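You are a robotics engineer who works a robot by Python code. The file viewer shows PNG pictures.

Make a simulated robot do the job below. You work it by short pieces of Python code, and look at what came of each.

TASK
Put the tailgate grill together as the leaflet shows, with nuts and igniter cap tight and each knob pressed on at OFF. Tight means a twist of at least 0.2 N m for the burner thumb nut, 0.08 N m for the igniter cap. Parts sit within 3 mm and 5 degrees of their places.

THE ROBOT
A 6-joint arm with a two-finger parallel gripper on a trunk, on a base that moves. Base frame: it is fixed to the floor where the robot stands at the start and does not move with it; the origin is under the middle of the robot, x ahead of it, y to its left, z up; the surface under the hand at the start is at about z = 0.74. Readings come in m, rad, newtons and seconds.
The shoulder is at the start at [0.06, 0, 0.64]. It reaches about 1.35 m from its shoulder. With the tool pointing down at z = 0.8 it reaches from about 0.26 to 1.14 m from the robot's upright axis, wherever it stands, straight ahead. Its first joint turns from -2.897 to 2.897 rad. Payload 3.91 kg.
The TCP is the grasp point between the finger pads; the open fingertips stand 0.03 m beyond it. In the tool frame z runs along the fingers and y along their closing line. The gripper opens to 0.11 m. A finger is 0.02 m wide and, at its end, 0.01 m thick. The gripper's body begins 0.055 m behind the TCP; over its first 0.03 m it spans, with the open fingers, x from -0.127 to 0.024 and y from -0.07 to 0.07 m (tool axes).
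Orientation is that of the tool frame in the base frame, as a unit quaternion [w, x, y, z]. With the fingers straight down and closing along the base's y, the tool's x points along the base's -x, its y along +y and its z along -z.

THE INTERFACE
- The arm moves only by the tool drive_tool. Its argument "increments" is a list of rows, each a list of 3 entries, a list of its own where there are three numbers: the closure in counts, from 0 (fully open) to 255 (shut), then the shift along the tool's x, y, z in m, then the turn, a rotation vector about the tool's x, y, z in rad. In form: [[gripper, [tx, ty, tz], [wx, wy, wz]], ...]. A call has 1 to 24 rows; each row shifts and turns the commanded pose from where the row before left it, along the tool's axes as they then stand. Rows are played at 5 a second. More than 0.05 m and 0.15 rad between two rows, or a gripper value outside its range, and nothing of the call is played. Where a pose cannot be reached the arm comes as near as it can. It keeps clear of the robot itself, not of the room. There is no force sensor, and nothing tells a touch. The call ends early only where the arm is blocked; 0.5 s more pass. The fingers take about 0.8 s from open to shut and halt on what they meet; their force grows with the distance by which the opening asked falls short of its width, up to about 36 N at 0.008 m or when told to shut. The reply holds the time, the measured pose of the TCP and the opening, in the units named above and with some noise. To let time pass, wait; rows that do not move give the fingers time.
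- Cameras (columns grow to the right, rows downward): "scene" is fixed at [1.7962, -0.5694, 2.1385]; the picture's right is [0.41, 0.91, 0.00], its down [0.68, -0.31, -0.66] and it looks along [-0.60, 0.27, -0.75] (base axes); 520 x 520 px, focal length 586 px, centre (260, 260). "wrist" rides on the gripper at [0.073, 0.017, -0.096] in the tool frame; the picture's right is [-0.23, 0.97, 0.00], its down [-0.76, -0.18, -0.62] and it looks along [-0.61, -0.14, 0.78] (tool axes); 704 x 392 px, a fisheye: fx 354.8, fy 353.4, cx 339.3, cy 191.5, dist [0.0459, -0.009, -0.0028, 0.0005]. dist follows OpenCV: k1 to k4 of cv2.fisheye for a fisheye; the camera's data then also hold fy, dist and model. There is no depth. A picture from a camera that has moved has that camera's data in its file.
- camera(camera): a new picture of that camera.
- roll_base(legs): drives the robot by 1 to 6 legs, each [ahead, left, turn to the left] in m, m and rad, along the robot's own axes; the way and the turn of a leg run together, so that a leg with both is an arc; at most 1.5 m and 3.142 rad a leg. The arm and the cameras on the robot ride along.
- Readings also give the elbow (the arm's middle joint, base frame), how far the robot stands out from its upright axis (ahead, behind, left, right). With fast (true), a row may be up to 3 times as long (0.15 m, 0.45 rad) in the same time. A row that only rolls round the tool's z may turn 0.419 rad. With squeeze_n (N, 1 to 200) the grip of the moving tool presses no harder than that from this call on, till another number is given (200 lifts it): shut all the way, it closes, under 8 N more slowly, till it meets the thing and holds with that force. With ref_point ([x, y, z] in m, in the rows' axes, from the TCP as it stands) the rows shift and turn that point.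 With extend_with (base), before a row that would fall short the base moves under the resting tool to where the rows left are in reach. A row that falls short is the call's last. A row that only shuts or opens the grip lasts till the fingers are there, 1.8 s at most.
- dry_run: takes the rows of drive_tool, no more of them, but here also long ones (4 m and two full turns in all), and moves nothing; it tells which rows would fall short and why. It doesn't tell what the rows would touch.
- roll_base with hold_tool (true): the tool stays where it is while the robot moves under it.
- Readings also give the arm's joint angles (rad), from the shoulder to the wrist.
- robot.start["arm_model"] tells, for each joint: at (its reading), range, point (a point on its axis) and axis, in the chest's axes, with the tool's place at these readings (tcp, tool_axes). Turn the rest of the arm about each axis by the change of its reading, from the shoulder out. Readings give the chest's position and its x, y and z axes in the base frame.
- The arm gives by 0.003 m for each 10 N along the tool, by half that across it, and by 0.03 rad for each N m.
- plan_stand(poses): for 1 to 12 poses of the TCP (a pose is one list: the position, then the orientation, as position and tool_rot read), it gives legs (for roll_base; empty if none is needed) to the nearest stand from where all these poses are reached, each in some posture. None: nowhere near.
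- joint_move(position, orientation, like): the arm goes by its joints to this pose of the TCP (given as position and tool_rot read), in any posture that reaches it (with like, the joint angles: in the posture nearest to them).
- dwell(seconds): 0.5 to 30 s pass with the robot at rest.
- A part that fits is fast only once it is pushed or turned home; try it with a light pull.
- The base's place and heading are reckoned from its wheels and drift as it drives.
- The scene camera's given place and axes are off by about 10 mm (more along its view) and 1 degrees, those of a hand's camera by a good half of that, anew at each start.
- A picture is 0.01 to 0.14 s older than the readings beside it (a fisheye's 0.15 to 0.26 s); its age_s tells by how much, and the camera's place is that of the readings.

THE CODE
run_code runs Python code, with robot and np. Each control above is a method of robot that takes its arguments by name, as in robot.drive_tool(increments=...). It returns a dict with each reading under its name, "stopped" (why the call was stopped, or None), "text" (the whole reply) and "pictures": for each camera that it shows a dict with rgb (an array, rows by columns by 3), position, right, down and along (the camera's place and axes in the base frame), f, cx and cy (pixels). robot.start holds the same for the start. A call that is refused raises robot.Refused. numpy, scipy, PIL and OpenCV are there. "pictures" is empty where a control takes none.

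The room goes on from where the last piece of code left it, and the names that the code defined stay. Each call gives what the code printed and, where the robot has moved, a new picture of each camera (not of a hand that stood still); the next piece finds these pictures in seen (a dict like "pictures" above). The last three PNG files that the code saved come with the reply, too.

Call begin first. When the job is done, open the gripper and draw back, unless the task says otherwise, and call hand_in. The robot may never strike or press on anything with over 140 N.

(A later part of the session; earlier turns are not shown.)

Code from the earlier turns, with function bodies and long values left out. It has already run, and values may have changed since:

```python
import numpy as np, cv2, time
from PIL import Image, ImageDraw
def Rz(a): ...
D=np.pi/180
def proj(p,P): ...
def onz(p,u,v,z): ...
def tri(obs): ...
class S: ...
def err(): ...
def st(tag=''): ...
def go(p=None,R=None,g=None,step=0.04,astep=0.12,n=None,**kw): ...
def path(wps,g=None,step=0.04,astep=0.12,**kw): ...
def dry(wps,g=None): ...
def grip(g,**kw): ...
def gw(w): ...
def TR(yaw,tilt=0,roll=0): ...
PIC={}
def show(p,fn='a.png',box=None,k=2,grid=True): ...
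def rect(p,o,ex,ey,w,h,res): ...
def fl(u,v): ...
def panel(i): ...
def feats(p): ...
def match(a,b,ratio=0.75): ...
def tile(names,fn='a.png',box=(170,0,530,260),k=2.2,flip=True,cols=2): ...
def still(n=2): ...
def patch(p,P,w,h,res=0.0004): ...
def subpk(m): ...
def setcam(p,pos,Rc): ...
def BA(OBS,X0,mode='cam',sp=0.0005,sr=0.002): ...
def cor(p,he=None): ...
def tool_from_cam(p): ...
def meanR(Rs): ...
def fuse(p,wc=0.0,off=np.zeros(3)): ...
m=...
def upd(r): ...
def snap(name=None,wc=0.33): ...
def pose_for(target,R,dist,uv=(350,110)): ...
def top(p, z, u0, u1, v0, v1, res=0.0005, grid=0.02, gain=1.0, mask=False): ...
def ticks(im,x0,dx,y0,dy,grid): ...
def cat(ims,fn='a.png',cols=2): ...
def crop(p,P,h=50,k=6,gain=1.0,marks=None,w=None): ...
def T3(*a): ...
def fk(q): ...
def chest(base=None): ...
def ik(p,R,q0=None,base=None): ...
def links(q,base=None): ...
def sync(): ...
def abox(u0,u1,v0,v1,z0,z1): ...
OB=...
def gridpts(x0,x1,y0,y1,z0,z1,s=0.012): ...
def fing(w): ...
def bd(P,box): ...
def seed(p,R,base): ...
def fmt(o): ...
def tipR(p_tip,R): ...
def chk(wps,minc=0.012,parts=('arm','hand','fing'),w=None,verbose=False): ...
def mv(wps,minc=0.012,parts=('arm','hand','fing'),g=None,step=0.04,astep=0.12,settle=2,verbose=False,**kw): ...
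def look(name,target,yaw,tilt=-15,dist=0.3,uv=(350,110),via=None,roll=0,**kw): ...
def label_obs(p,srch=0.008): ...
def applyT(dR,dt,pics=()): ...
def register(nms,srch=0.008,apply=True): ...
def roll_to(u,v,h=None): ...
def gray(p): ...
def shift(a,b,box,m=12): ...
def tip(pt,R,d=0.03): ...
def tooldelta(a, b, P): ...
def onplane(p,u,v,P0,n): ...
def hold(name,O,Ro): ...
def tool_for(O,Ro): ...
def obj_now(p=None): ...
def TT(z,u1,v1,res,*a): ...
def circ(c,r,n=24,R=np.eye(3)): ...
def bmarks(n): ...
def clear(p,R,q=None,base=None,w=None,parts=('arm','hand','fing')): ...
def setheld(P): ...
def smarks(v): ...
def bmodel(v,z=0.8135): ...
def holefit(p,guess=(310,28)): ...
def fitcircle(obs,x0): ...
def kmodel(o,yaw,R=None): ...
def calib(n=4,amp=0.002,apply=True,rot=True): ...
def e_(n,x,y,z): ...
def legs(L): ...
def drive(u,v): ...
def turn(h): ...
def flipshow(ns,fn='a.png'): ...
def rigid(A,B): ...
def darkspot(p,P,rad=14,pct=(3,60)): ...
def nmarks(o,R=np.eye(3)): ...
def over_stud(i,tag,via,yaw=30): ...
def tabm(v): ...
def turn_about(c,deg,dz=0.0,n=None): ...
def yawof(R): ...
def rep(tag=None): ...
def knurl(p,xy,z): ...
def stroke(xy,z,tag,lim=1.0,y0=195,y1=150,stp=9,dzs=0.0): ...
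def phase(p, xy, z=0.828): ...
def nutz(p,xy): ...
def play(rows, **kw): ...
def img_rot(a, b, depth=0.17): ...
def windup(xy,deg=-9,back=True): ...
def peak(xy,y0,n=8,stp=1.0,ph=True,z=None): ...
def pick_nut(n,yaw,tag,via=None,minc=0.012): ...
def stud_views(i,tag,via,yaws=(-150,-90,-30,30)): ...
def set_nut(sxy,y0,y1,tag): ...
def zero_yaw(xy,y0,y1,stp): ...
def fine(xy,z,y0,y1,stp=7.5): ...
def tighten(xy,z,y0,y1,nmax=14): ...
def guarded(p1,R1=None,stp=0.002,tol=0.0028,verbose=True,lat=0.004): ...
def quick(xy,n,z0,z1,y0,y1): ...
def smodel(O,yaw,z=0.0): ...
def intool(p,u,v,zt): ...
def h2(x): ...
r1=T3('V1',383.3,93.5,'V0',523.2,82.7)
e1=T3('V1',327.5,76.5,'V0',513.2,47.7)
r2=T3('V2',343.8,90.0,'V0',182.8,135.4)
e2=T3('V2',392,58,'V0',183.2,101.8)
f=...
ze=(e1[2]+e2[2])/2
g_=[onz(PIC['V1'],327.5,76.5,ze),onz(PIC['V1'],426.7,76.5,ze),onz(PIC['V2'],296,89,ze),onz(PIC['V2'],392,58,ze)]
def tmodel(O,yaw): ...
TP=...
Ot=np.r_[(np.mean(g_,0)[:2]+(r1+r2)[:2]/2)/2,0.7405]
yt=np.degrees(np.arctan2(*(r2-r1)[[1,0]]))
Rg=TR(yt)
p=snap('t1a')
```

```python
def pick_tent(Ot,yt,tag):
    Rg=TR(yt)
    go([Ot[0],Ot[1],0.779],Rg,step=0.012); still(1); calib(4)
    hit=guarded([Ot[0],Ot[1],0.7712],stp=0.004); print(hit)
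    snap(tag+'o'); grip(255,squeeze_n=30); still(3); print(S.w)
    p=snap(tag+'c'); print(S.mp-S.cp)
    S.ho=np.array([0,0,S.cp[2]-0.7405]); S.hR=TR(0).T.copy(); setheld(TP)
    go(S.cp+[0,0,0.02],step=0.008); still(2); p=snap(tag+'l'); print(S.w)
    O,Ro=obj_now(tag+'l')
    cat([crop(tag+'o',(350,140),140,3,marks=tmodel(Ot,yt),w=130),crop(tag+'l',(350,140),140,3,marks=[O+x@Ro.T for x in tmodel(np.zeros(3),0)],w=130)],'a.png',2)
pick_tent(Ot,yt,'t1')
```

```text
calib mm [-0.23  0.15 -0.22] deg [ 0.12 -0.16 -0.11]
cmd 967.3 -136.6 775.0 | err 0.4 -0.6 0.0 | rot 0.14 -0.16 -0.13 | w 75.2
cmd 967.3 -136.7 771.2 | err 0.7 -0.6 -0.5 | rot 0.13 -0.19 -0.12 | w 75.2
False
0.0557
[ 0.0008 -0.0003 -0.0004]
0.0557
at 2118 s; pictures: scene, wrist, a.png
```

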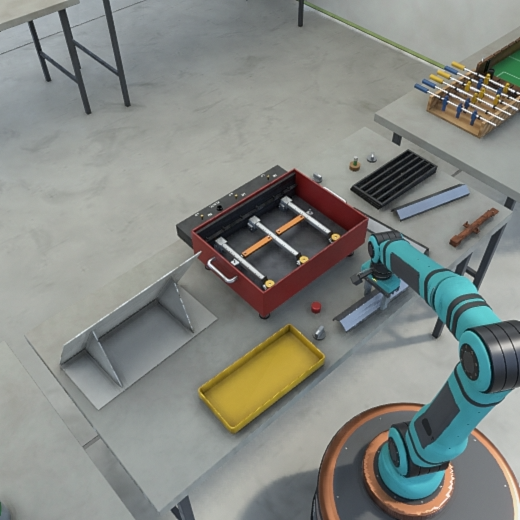

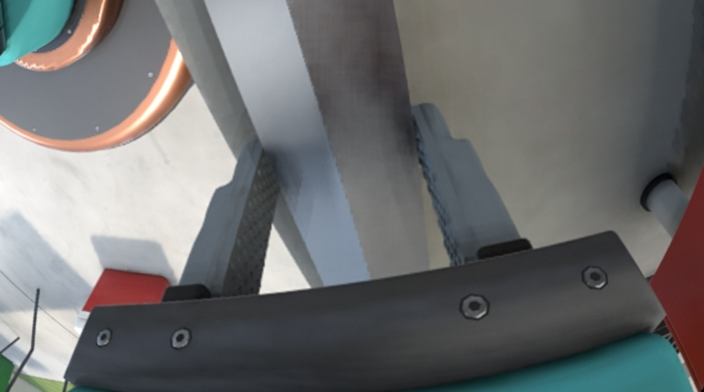

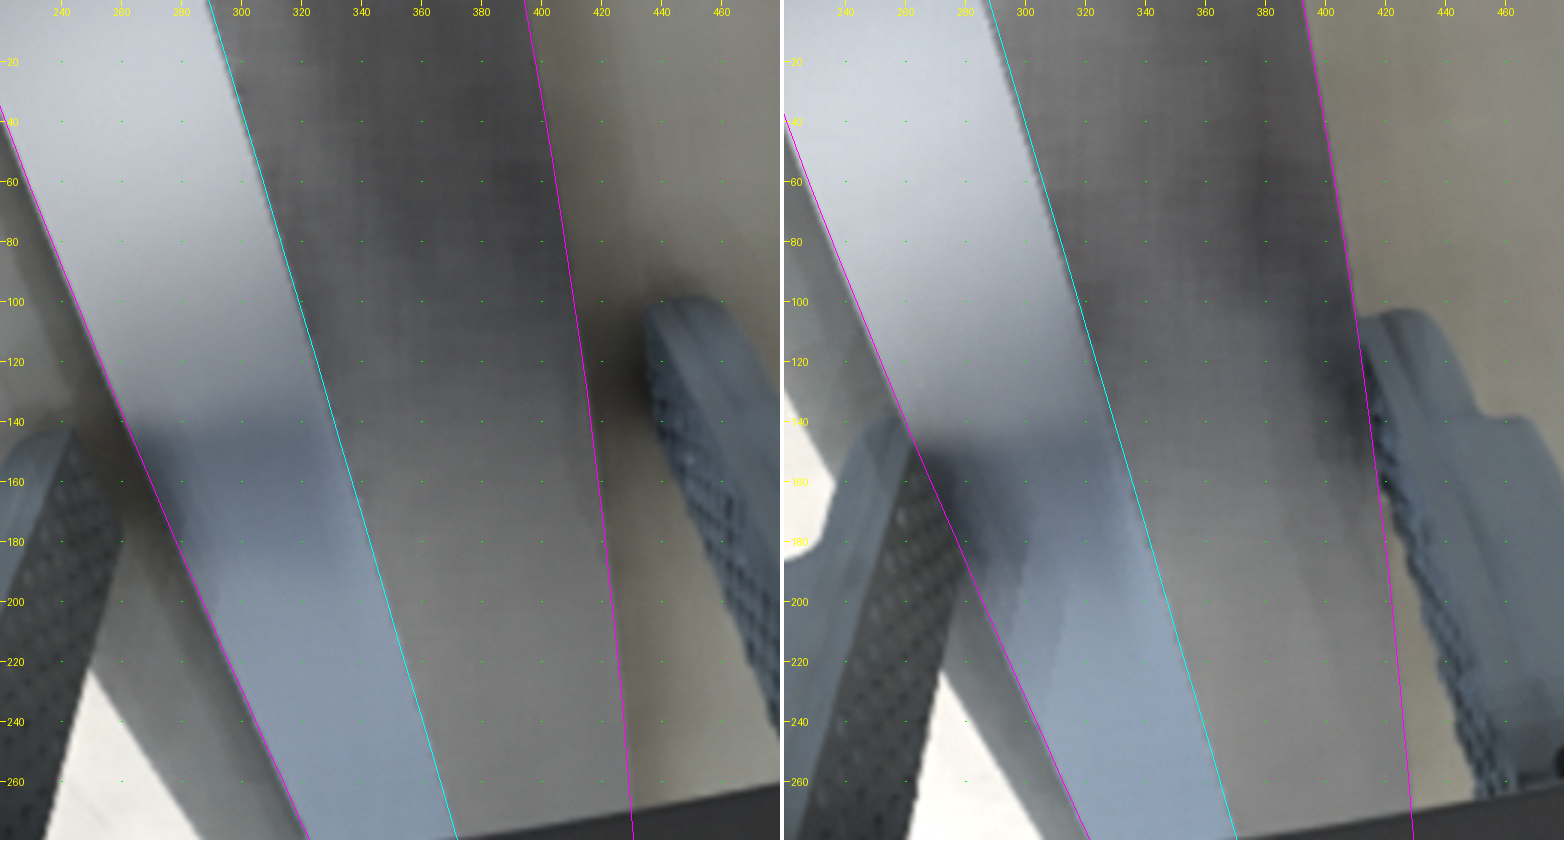

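```python
for k in ['wallF','wallB']: pass
OB['wallF']=abox(0.478,0.4835,-0.435,-0.005,0.79,0.9005); OB['wallB']=abox(0.7975,0.803,-0.435,-0.005,0.79,0.9005)
OB['upF']=abox(0.483,0.491,-0.43,-0.01,0.79,0.8875); OB['upB']=abox(0.791,0.798,-0.43,-0.01,0.79,0.8875)
UC=0.641
def carry_tent(v,vias):
    tp,Rt=tool_for([UC,v,0.93],Rz(180*D))
    mv(vias+[([tp[0],tp[1],0.99],Rt),(tp,Rt)],verbose=True,step=0.03,astep=0.1)
    calib(4)
    tp,Rt=tool_for([UC,v,0.895],Rz(180*D)); go(tp,Rt,step=0.01); still(1); calib(4)
carry_tent(-0.360,[([S.cp[0],S.cp[1],0.99],S.cR),([0.80,-0.22,0.99],TR(110))])
p=snap('t1h'); O,Ro=obj_now(p); print(O,yawof(p['fR']))
r=robot.camera(camera='scene'); Image.fromarray(r['pictures']['scene']['rgb']).crop((170,150,390,330)).resize((1100,900),Image.BICUBIC).save('b.png')
cat([crop(p,(350,140),140,3,marks=[O+x@Ro.T for x in tmodel(np.zeros(3),0)],w=160)],'a.png',1)
```

```text
clear: arm 124(wallB) hand 88(easel) fing 44(wallR) held 31(wallB)
calib mm [-0.61 -0.57 -0.07] deg [ 0.02 -0.14 -0.01]
calib mm [ 0.18 -1.06  0.14] deg [ 0.02 -0.14 -0.02]
[ 0.6412 -0.3594  0.8953] 180.00999300253616
at 2136 s; pictures: scene, wrist, b.png, a.png
```

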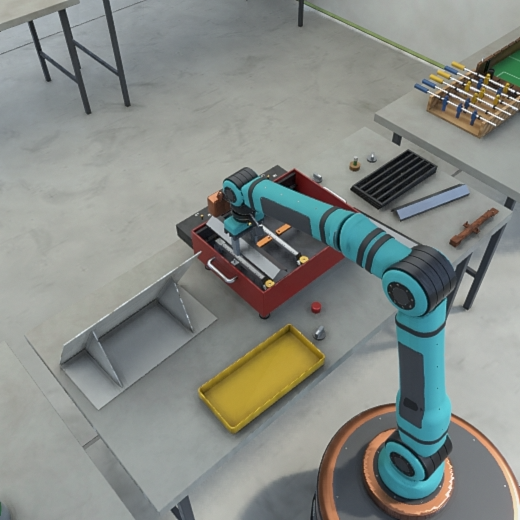

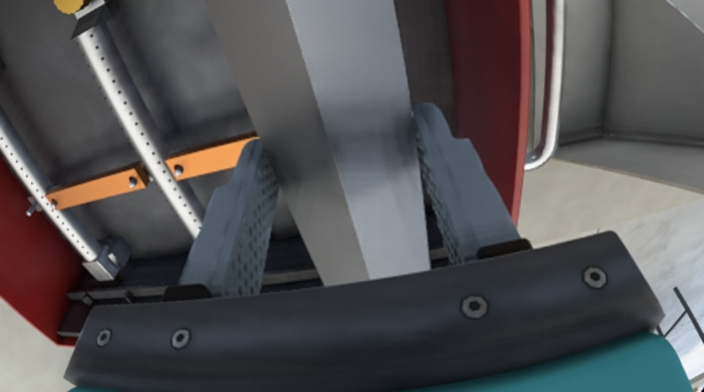

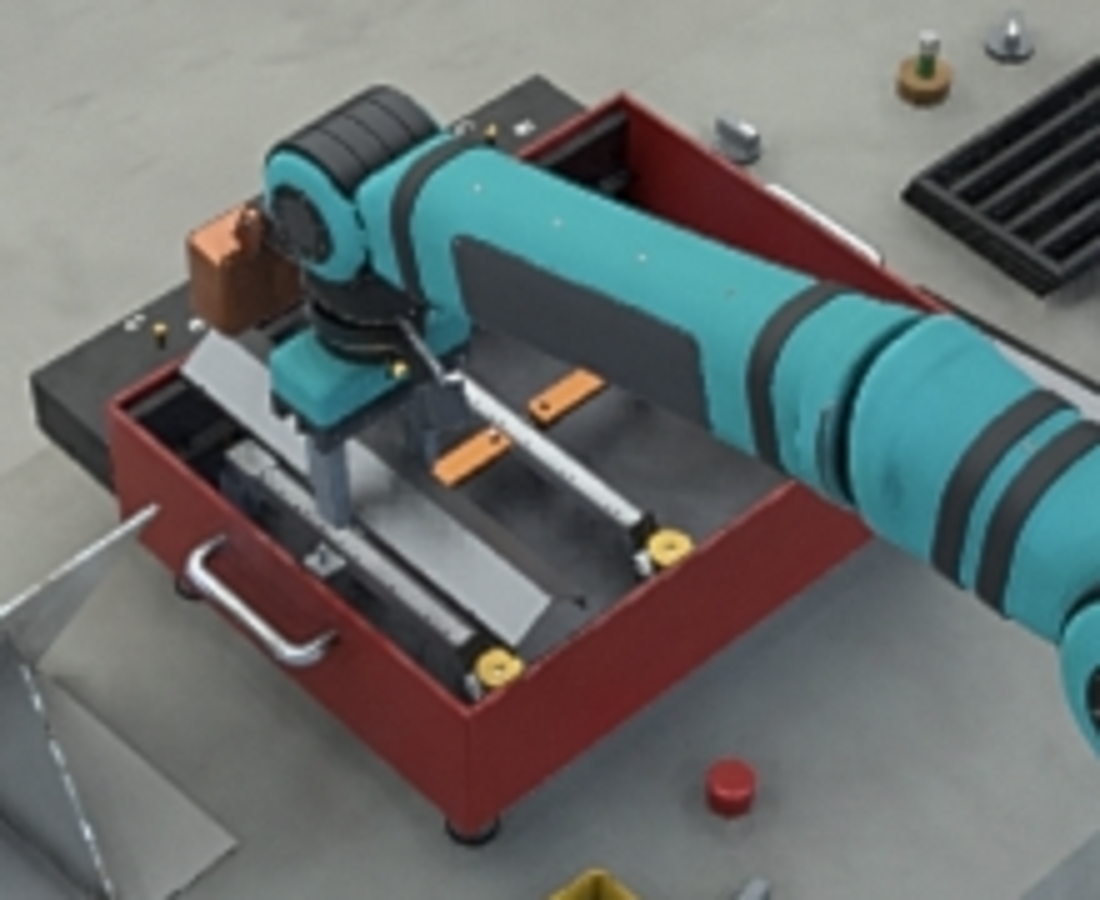

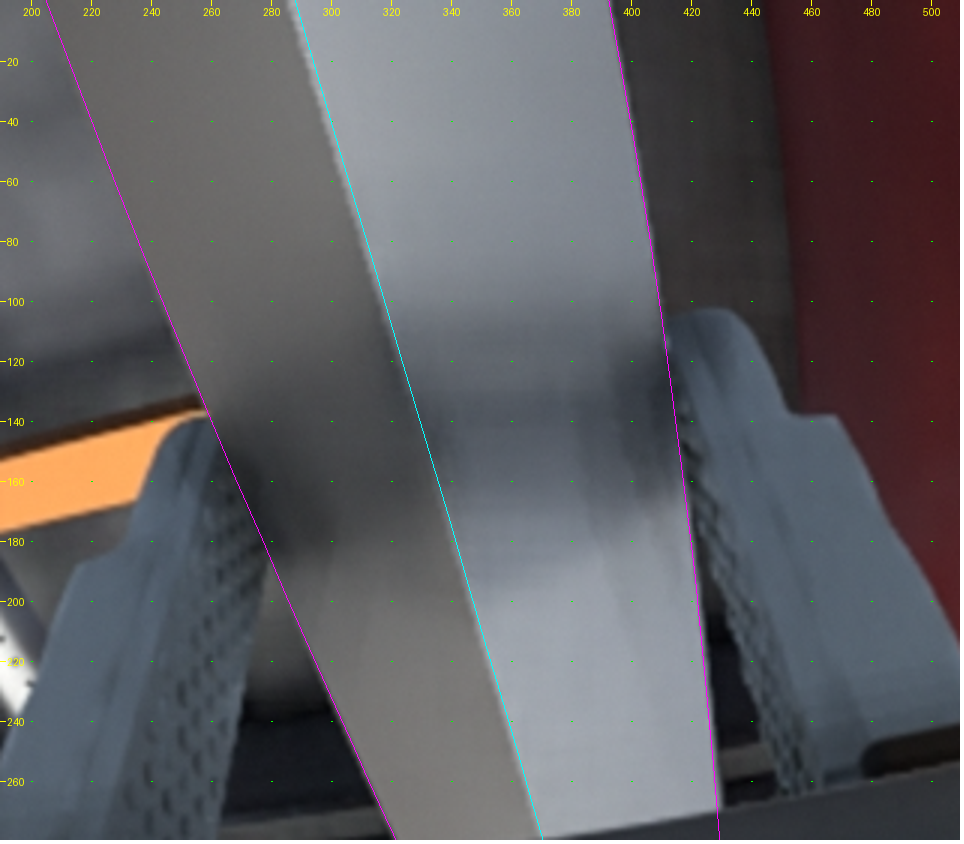

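```python
def tent_cmp(names,fn='a.png'):
    ims=[]
    for n in names:
        O,Ro=obj_now(n); m=[O+x@Ro.T for x in tmodel(np.zeros(3),0)]
        ims.append(crop(n,(300,16),15,6,marks=m,w=105)); ims.append(crop(n,(375,258),15,6,marks=m,w=105))
    cat(ims,fn,1)
hit=guarded(S.cp-[0,0,0.017],stp=0.003,tol=0.002); snap('t1i'); print(hit,obj_now('t1i')[0])
tent_cmp(['t1h','t1i'])
```

```text
cmd 641.0 -359.9 923.0 | err 1.0 -0.4 -1.0 | rot -0.02 -0.14 -0.01 | w 55.7
cmd 641.0 -359.9 920.1 | err 0.3 0.8 -0.6 | rot -0.01 -0.14 -0.02 | w 55.7
cmd 641.0 -359.9 917.3 | err 0.6 1.4 -0.8 | rot -0.04 -0.13 -0.04 | w 55.7
cmd 641.0 -359.9 914.5 | err 0.5 0.6 -0.1 | rot -0.02 -0.13 -0.01 | w 55.7
cmd 641.0 -359.9 911.6 | err -0.9 0.8 -0.8 | rot 0.01 -0.12 0.02 | w 55.7
cmd 641.0 -359.9 908.8 | err -0.2 0.2 -0.4 | rot 0.05 -0.11 -0.06 | w 55.7
False [ 0.6409 -0.3598  0.8778]
at 2141 s; pictures: scene, wrist, a.png
```

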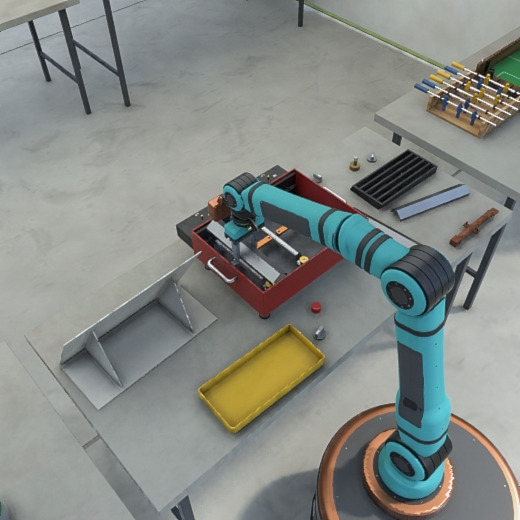

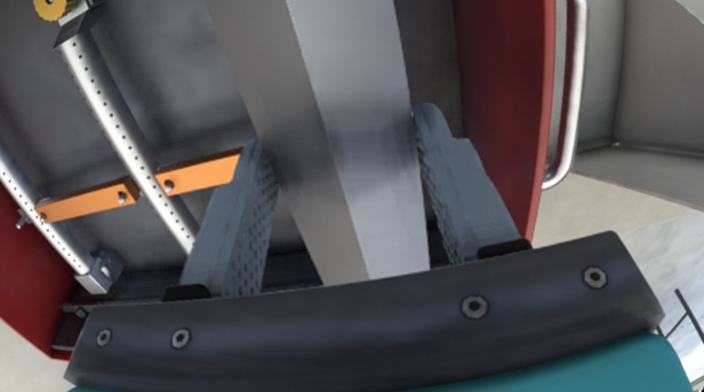

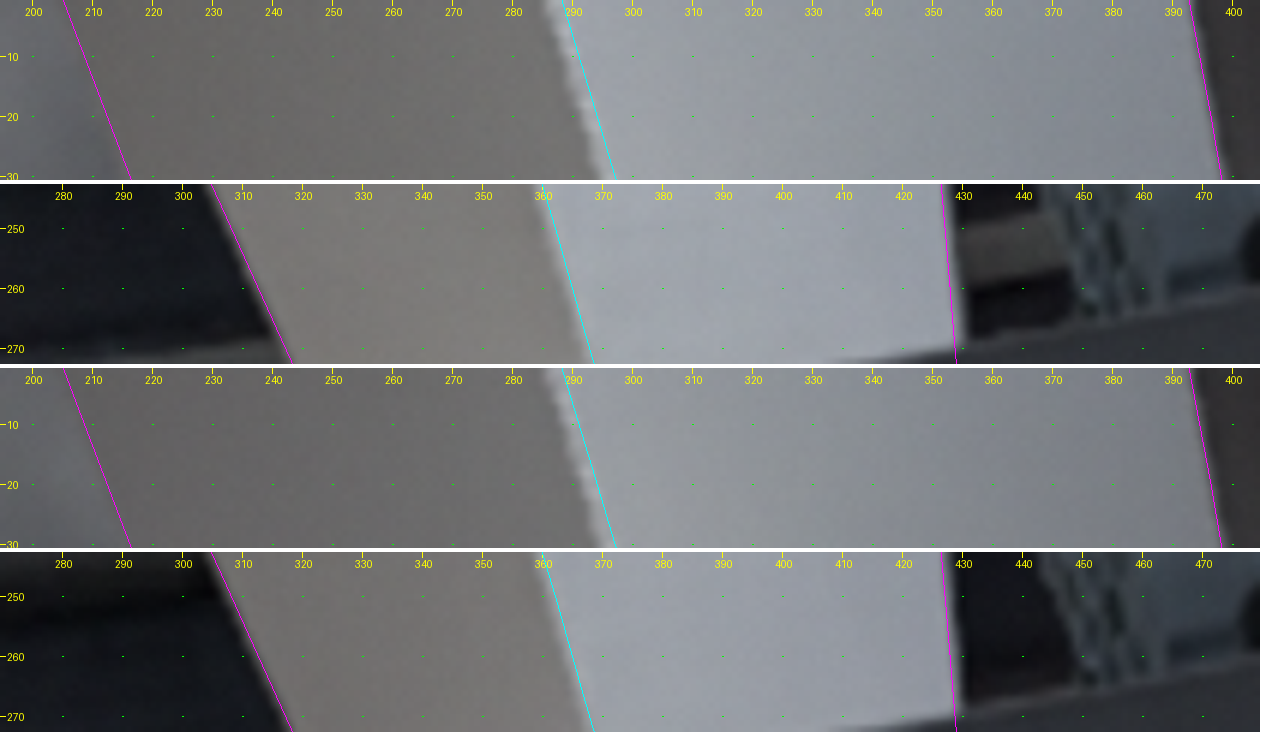

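```python
hit=guarded(S.cp-[0,0,0.018],stp=0.006,tol=0.002)
hit=hit or guarded(S.cp-[0,0,0.018],stp=0.002,tol=0.0016); snap('t1j'); print(hit,obj_now('t1j')[0])
tent_cmp(['t1h','t1j'])
```

```text
cmd 641.0 -359.9 902.8 | err -0.3 0.7 -0.5 | rot 0.00 -0.09 -0.02 | w 55.7
cmd 641.0 -359.9 896.8 | err 0.4 -0.0 -0.2 | rot 0.02 -0.12 0.00 | w 55.7
cmd 641.0 -359.9 890.8 | err 0.2 1.2 -0.0 | rot 0.04 -0.19 -0.06 | w 55.7
cmd 641.0 -359.9 888.8 | err 0.3 -0.3 0.3 | rot 0.01 -0.11 -0.06 | w 55.7
cmd 641.0 -359.9 886.8 | err -0.0 0.4 0.2 | rot 0.01 -0.12 0.03 | w 55.7
cmd 641.0 -359.9 884.8 | err 0.8 0.5 -0.3 | rot 0.02 -0.12 -0.02 | w 55.7
cmd 641.0 -359.9 882.8 | err -0.3 0.2 -1.4 | rot 0.04 -0.18 -0.04 | w 55.7
cmd 641.0 -359.9 880.8 | err 0.9 0.5 -0.1 | rot 0.03 -0.10 0.04 | w 55.7
cmd 641.0 -359.9 878.8 | err 0.1 -0.4 -0.3 | rot -0.01 -0.11 -0.01 | w 55.7
cmd 641.0 -359.9 876.8 | err -0.4 1.1 -0.8 | rot -0.00 -0.16 -0.05 | w 55.7
cmd 641.0 -359.9 874.8 | err 0.9 0.5 -0.1 | rot 0.17 -0.05 -0.01 | w 55.7
cmd 641.0 -359.9 872.8 | err 0.7 0.9 1.8 | rot 0.12 0.05 0.07 | w 55.7
True [ 0.6415 -0.3593  0.8433]
at 2152 s; pictures: scene, wrist, a.png
```

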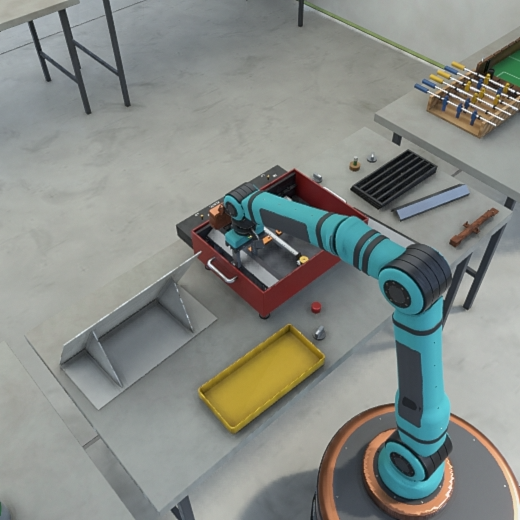

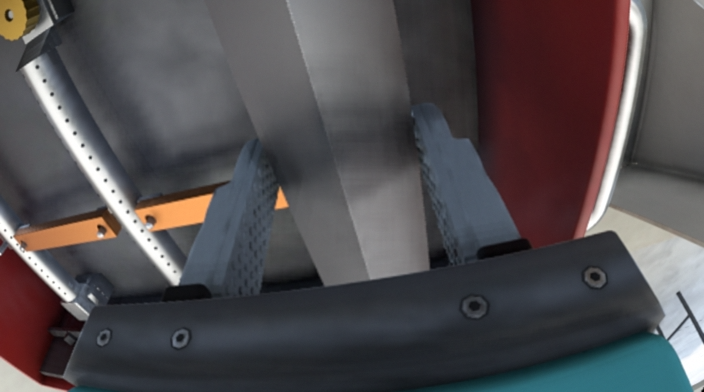

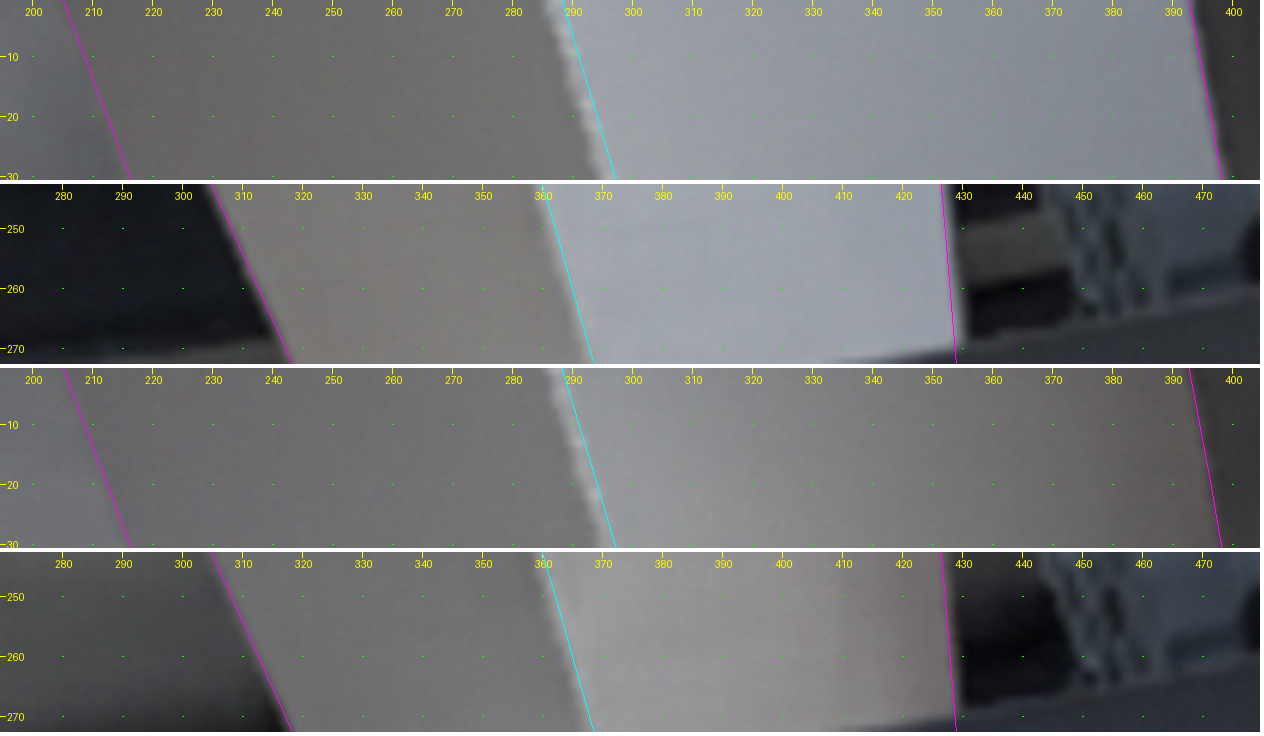

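```python
def release_tent(v,tag):
    go(S.cp+[0,0,0.001]); grip(gw(0.072)); still(2); S.held=None
    go(S.cp+[0,0,0.10],step=0.02); still(1)
    look(tag+'F',[0.495,v,0.85],180,-15,0.24,(350,100),verbose=True,g=0)
    look(tag+'B',[0.785,v,0.85],180,-25,0.24,(350,80),verbose=True)
    m=tmodel([UC,v,0.8445],0)
    cat([crop(tag+'F',[0.495,v,0.85],40,6,1.5,marks=m,w=80),crop(tag+'B',[0.785,v,0.85],40,6,1.5,marks=m,w=80),crop(tag+'F',[0.495,v,0.85],40,6,1.5,w=80),crop(tag+'B',[0.785,v,0.85],40,6,1.5,w=80)],'a.png',2)
    OB['T'+tag]=abox(0.492,0.79,v-0.028,v+0.028,0.8445,0.8735)
release_tent(-0.360,'t1')
```

```text
clear: arm 118(table) hand 93(easel) fing 44(wallR)
clear: arm 128(table) hand 73(wallR) fing 44(wallR)
at 2161 s; pictures: scene, wrist, a.png
```

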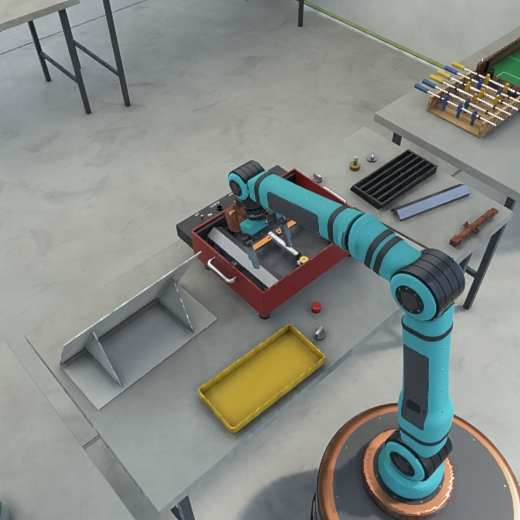

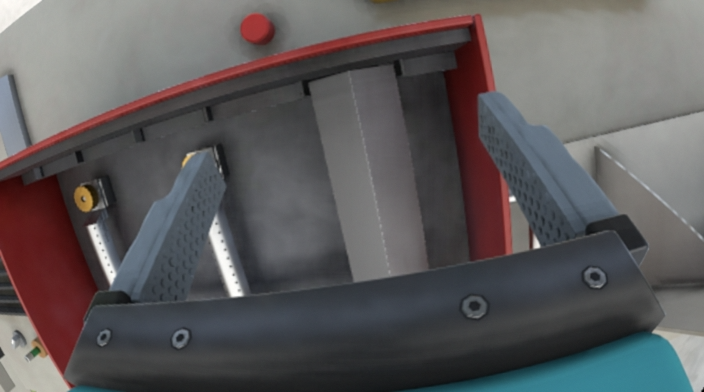

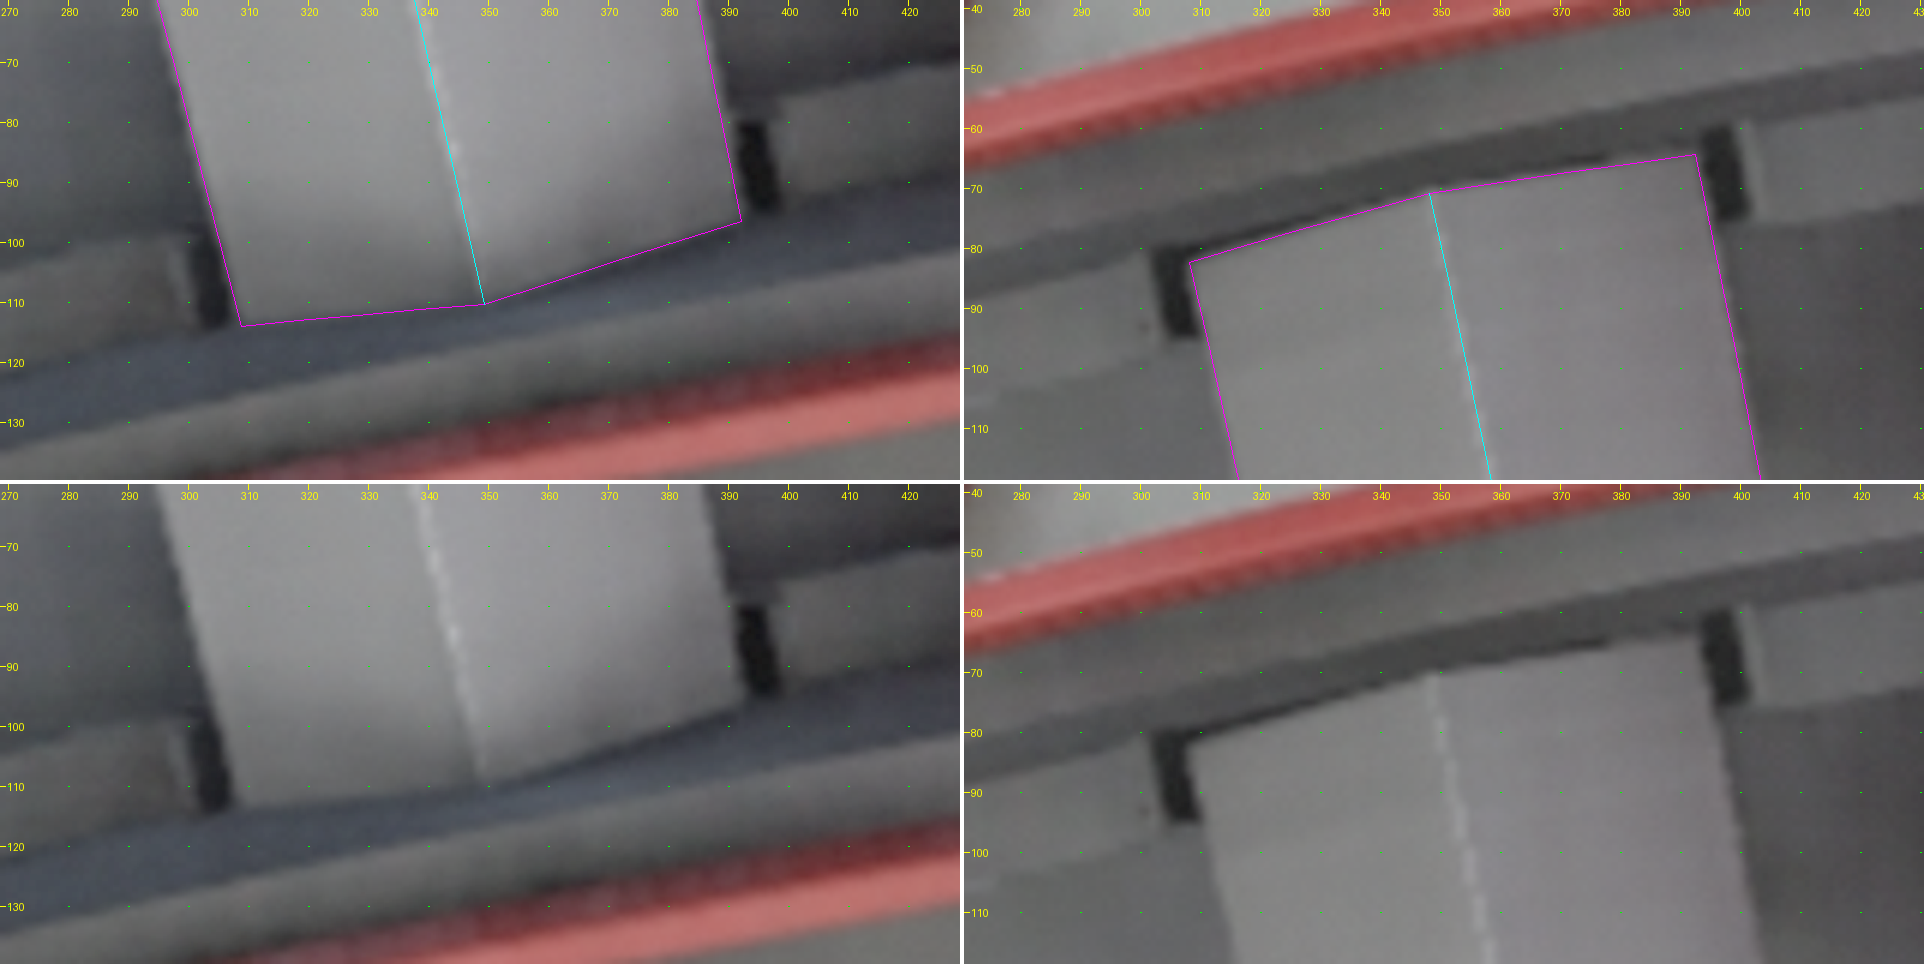

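```python
mv([([0.74,-0.3,1.02],TR(180,-15)),([0.85,0.13,1.0],TR(180,-15))])
look('W1',[0.94,0.135,0.76],186,-22,0.22,(350,70),verbose=True)
look('W2',[0.645,0.10,0.76],186,-12,0.26,(350,70),verbose=True,via=[([0.85,0.13,0.95],TR(186,-15))])
m=tmodel([0.792,0.117,0.7405],6.5)
cat([crop('W1',(350,70),50,6,1.2,marks=m,w=80),crop('W2',(350,70),50,6,1.2,marks=m,w=80)],'a.png',2)
```

```text
clear: arm 122(wallB) hand 67(hL) fing 67(tent2)
clear: arm 129(wallL) hand 60(wallL) fing 5(hL)
Traceback (most recent call last):
  File "code142", line 4, in <module>
    look('W2',[0.645,0.10,0.76],186,-12,0.26,(350,70),verbose=True,via=[([0.85,0.13,0.95],TR(186,-15))])
    ~~~~^^^^^^^^^^^^^^^^^^^^^^^^^^^^^^^^^^^^^^^^^^^^^^^^^^^^^^^^^^^^^^^^^^^^^^^^^^^^^^^^^^^^^^^^^^^^^^^^
  File "code32", line 24, in look
    mv((via or [])+[(tp,R)],**kw); return snap(name)
    ~~^^^^^^^^^^^^^^^^^^^^^^^^^^^
  File "code32", line 18, in mv
    chk(wps,minc,parts,None if g is None else max(S.w,0.11*(1-g/255)),verbose)
    ~~~^^^^^^^^^^^^^^^^^^^^^^^^^^^^^^^^^^^^^^^^^^^^^^^^^^^^^^^^^^^^^^^^^^^^^^^
  File "code32", line 15, in chk
    if v[0]<minc: raise RuntimeError('clearance %s %s'%(k,v))
                  ^^^^^^^^^^^^^^^^^^^^^^^^^^^^^^^^^^^^^^^^^^^
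RuntimeError: clearance fing (np.float64(0.0054661643664918125), 'hL', array([0.6275, 0.1018, 0.9119]))
at 2167 s; pictures: scene, wrist
```

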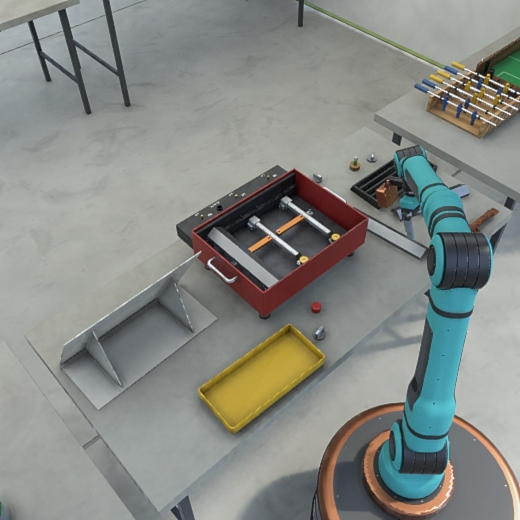

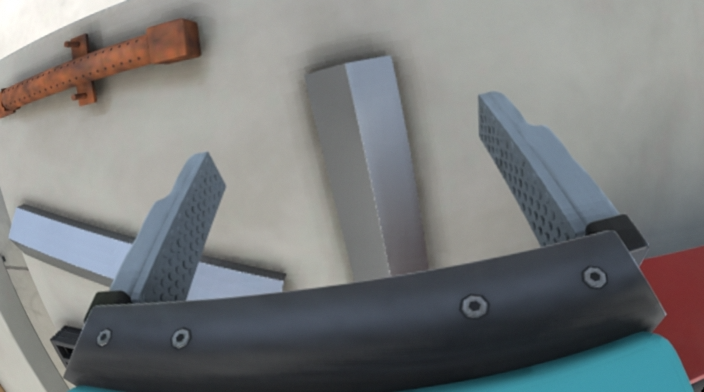

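```python
look('W2',[0.645,0.125,0.76],186,-12,0.27,(350,70),verbose=True,via=[([0.85,0.14,0.95],TR(186,-15))])
m=tmodel([0.792,0.117,0.7405],6.5)
cat([crop('W1',(350,70),50,6,1.2,marks=m,w=80),crop('W2',[0.645,0.10,0.76],50,6,1.2,marks=m,w=80)],'a.png',2)
```

```text
clear: arm 134(wallB) hand 67(hL) fing 32(hL)
at 2170 s; pictures: scene, wrist, a.png
```

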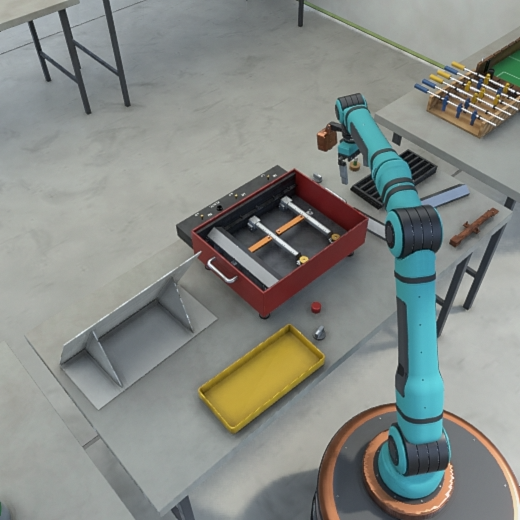

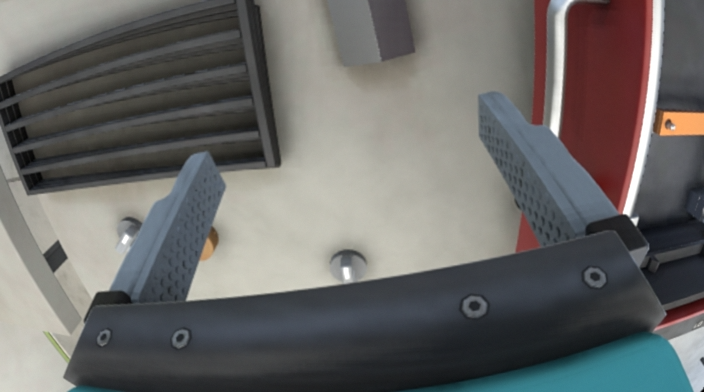

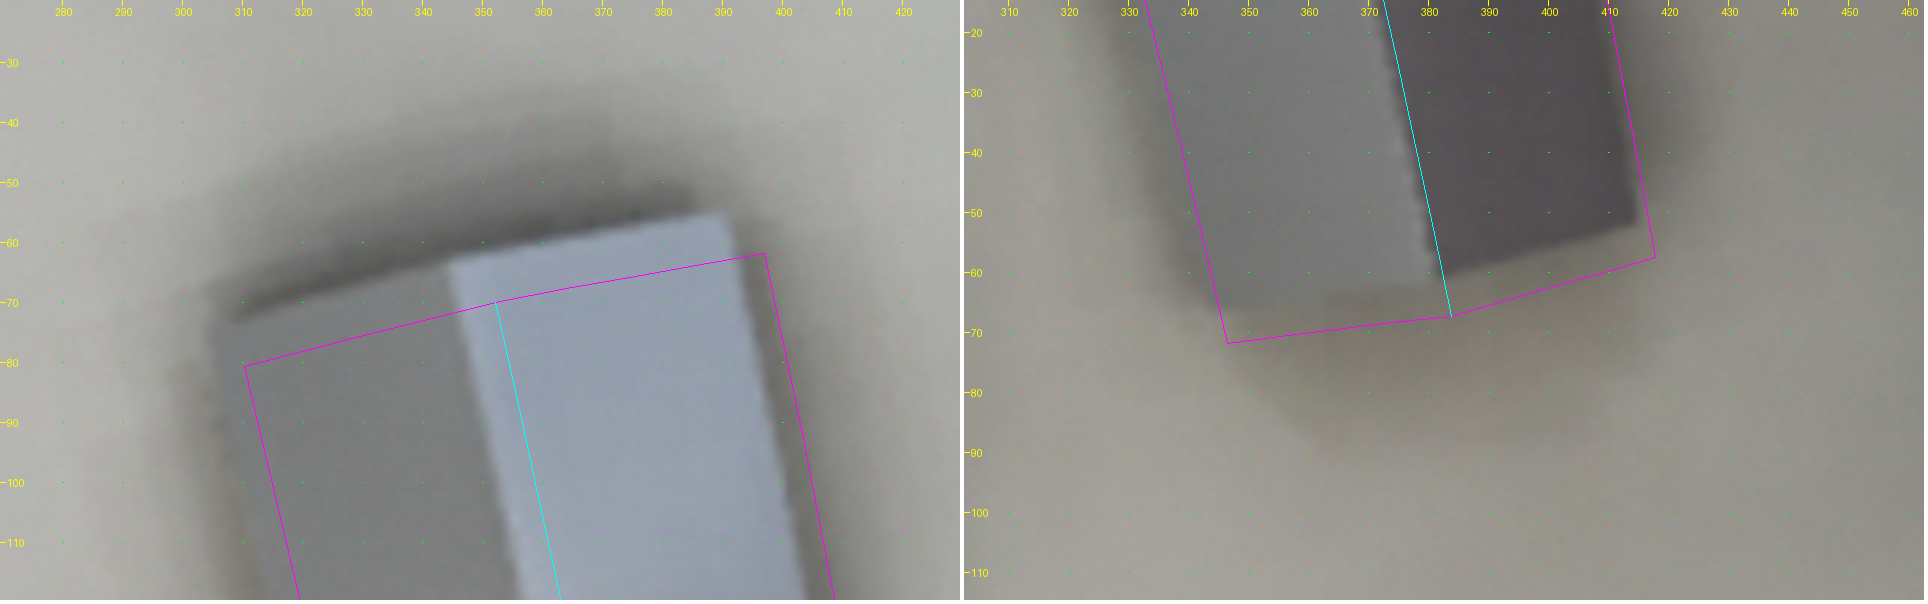

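```python
def tent_from(nA,a,nB,b):
    zs=[0.7518,0.7692,0.7518]
    A=np.array([onz(PIC[nA],*a[i],zs[i]) for i in range(3)]); B=np.array([onz(PIC[nB],*b[i],zs[i]) for i in range(3)])
    print(np.round(A*1000,1),np.round(B*1000,1)); A=A.mean(0); B=B.mean(0); d=B-A
    O=(A+B)/2; O[2]=0.7405; y=np.degrees(np.arctan2(d[1],d[0]))%360; print(O,y,np.linalg.norm(d)); return O,y
Ot,yt=tent_from('W1',[(304.2,74.4),(344.4,63.2),(390.2,55.0)],'W2',[(343.5,66.5),(380.8,61.5),(414.8,51.7)])
del OB['tent2']; Rg=TR(yt)
mv([([Ot[0],Ot[1],0.92],Rg)],g=gw(0.075),verbose=True)
chk([([Ot[0],Ot[1],0.7712],Rg)],0.0,('arm','hand'),None,True)
mv([([Ot[0],Ot[1],0.815],Rg)],verbose=True)
calib(4); p=snap('t2a')
cat([crop(p,(350,140),140,3,marks=tmodel(Ot,yt),w=160)],'a.png',1)
```

```text
[[940.4 164.9 751.8]
 [943.5 137.8 769.2]
 [946.8 109.9 751.8]] [[646.2 129.8 751.8]
 [649.3 102.1 769.2]
 [652.8  74.6 751.8]]
[0.7965 0.1198 0.7405] 186.85729248678786 0.29627145108659864
clear: arm 150(hL) hand 87(wallL) fing 29(hL)
clear: arm 77(wallL) hand 27(hL)
clear: arm 86(wallL) hand 27(hL) fing 28(tent3)
calib mm [-1.21  1.31 -0.98] deg [ 0.01 -0.05  0.27]
at 2178 s; pictures: scene, wrist, a.png
```

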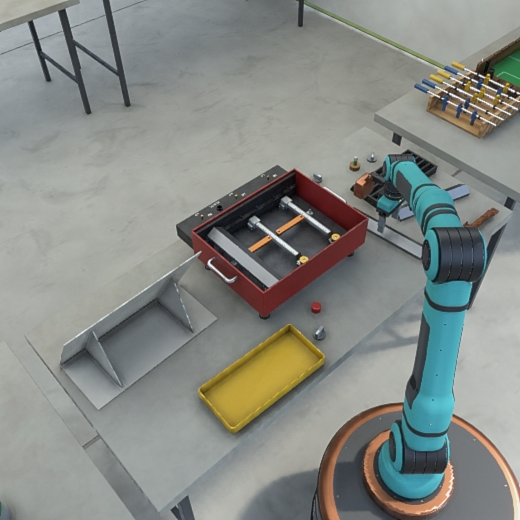

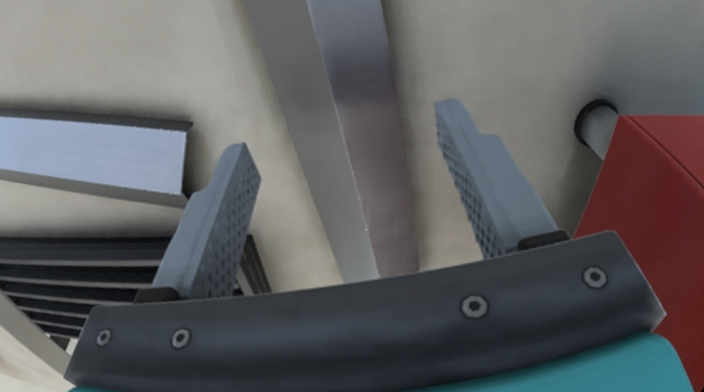

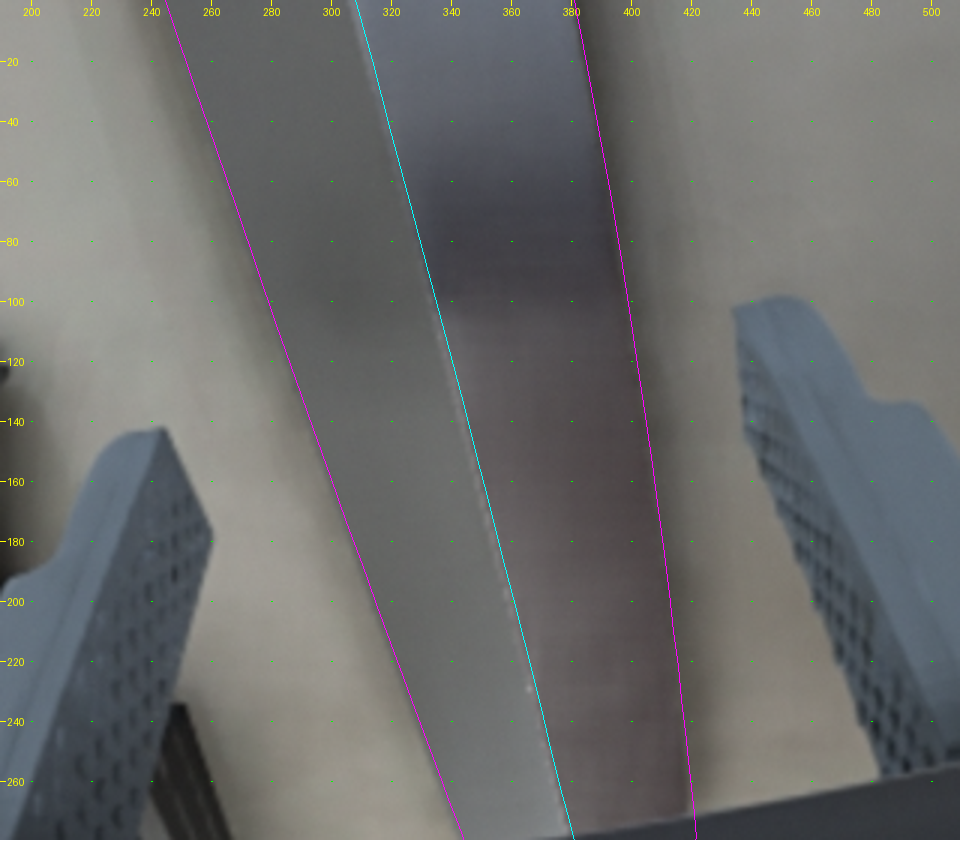

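```python
Ot=Ot+[0,0.0004,0]
pick_tent(Ot,yt,'t2')
```

```text
calib mm [-0.21 -0.74 -0.32] deg [-0.01 -0.03  0.31]
cmd 796.5 120.2 775.1 | err 0.5 -0.3 1.0 | rot 0.29 0.28 -0.21 | w 74.6
cmd 796.5 120.2 771.2 | err 0.1 0.3 0.9 | rot 0.26 0.26 -0.17 | w 74.6
False
0.0556
[-0.0003  0.0003  0.0001]
0.0556
at 2189 s; pictures: scene, wrist, a.png
```

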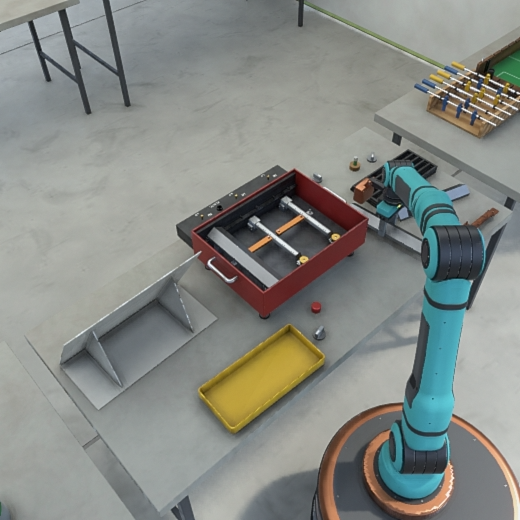

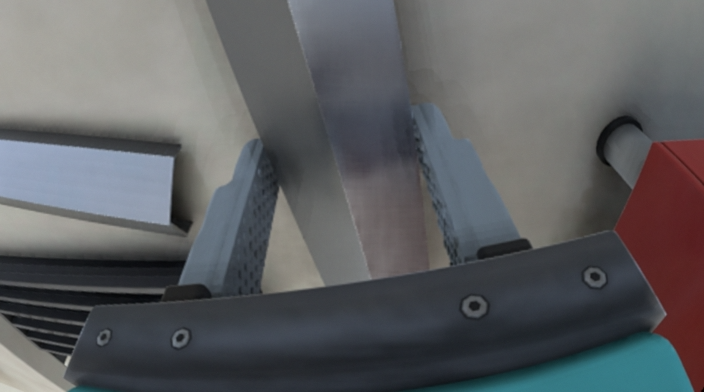

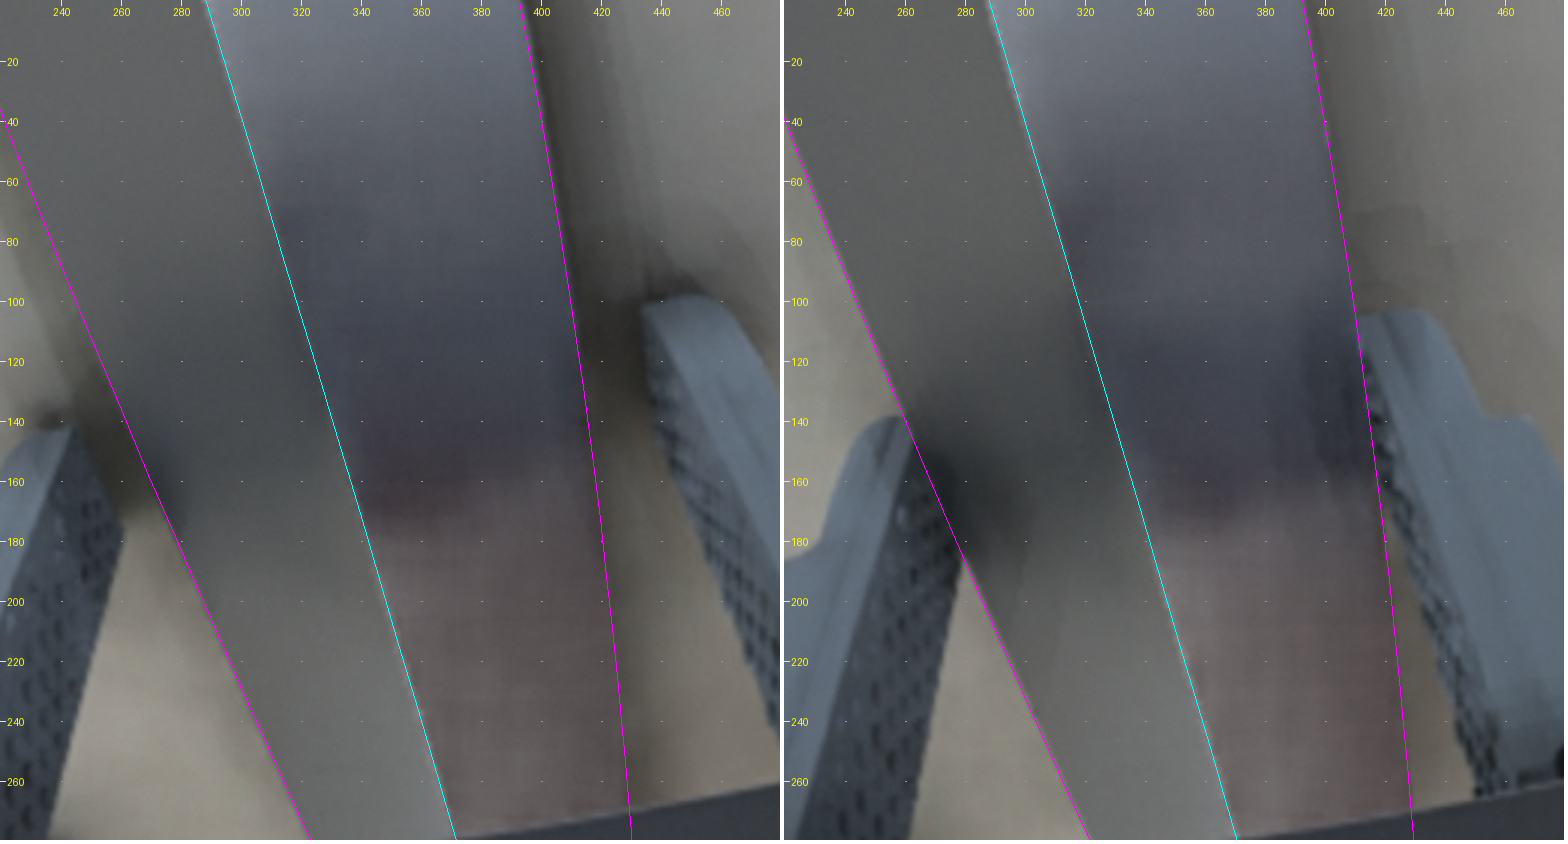

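```python
carry_tent(-0.220,[([S.cp[0],S.cp[1],0.99],S.cR)])
snap('t2h')
hit=guarded(S.cp-[0,0,0.017],stp=0.003,tol=0.002); snap('t2i'); print(hit,obj_now('t2i')[0])
tent_cmp(['t2h','t2i'])
```

```text
clear: arm 87(wallL) hand 27(hL) fing 36(tent3) held 31(wallB)
calib mm [0.04 0.93 0.6 ] deg [-0.03  0.01 -0.04]
calib mm [ 0.59 -0.84  0.06] deg [-0.11  0.01 -0.05]
cmd 641.0 -220.0 922.8 | err -0.2 0.4 1.0 | rot -0.10 -0.05 -0.11 | w 55.6
cmd 641.0 -220.0 919.9 | err -0.4 0.2 0.0 | rot -0.12 0.00 -0.04 | w 55.6
cmd 641.0 -220.0 917.1 | err 0.5 1.2 0.1 | rot -0.05 0.00 -0.07 | w 55.6
cmd 641.0 -220.0 914.3 | err -0.1 1.3 -0.1 | rot -0.09 0.01 -0.02 | w 55.6
cmd 641.0 -220.0 911.4 | err -0.3 0.3 -0.4 | rot -0.12 -0.00 -0.01 | w 55.6
cmd 641.0 -220.0 908.6 | err -0.8 0.5 0.1 | rot -0.11 0.00 -0.08 | w 55.6
False [ 0.6405 -0.2198  0.878 ]
at 2209 s; pictures: scene, wrist, a.png
```

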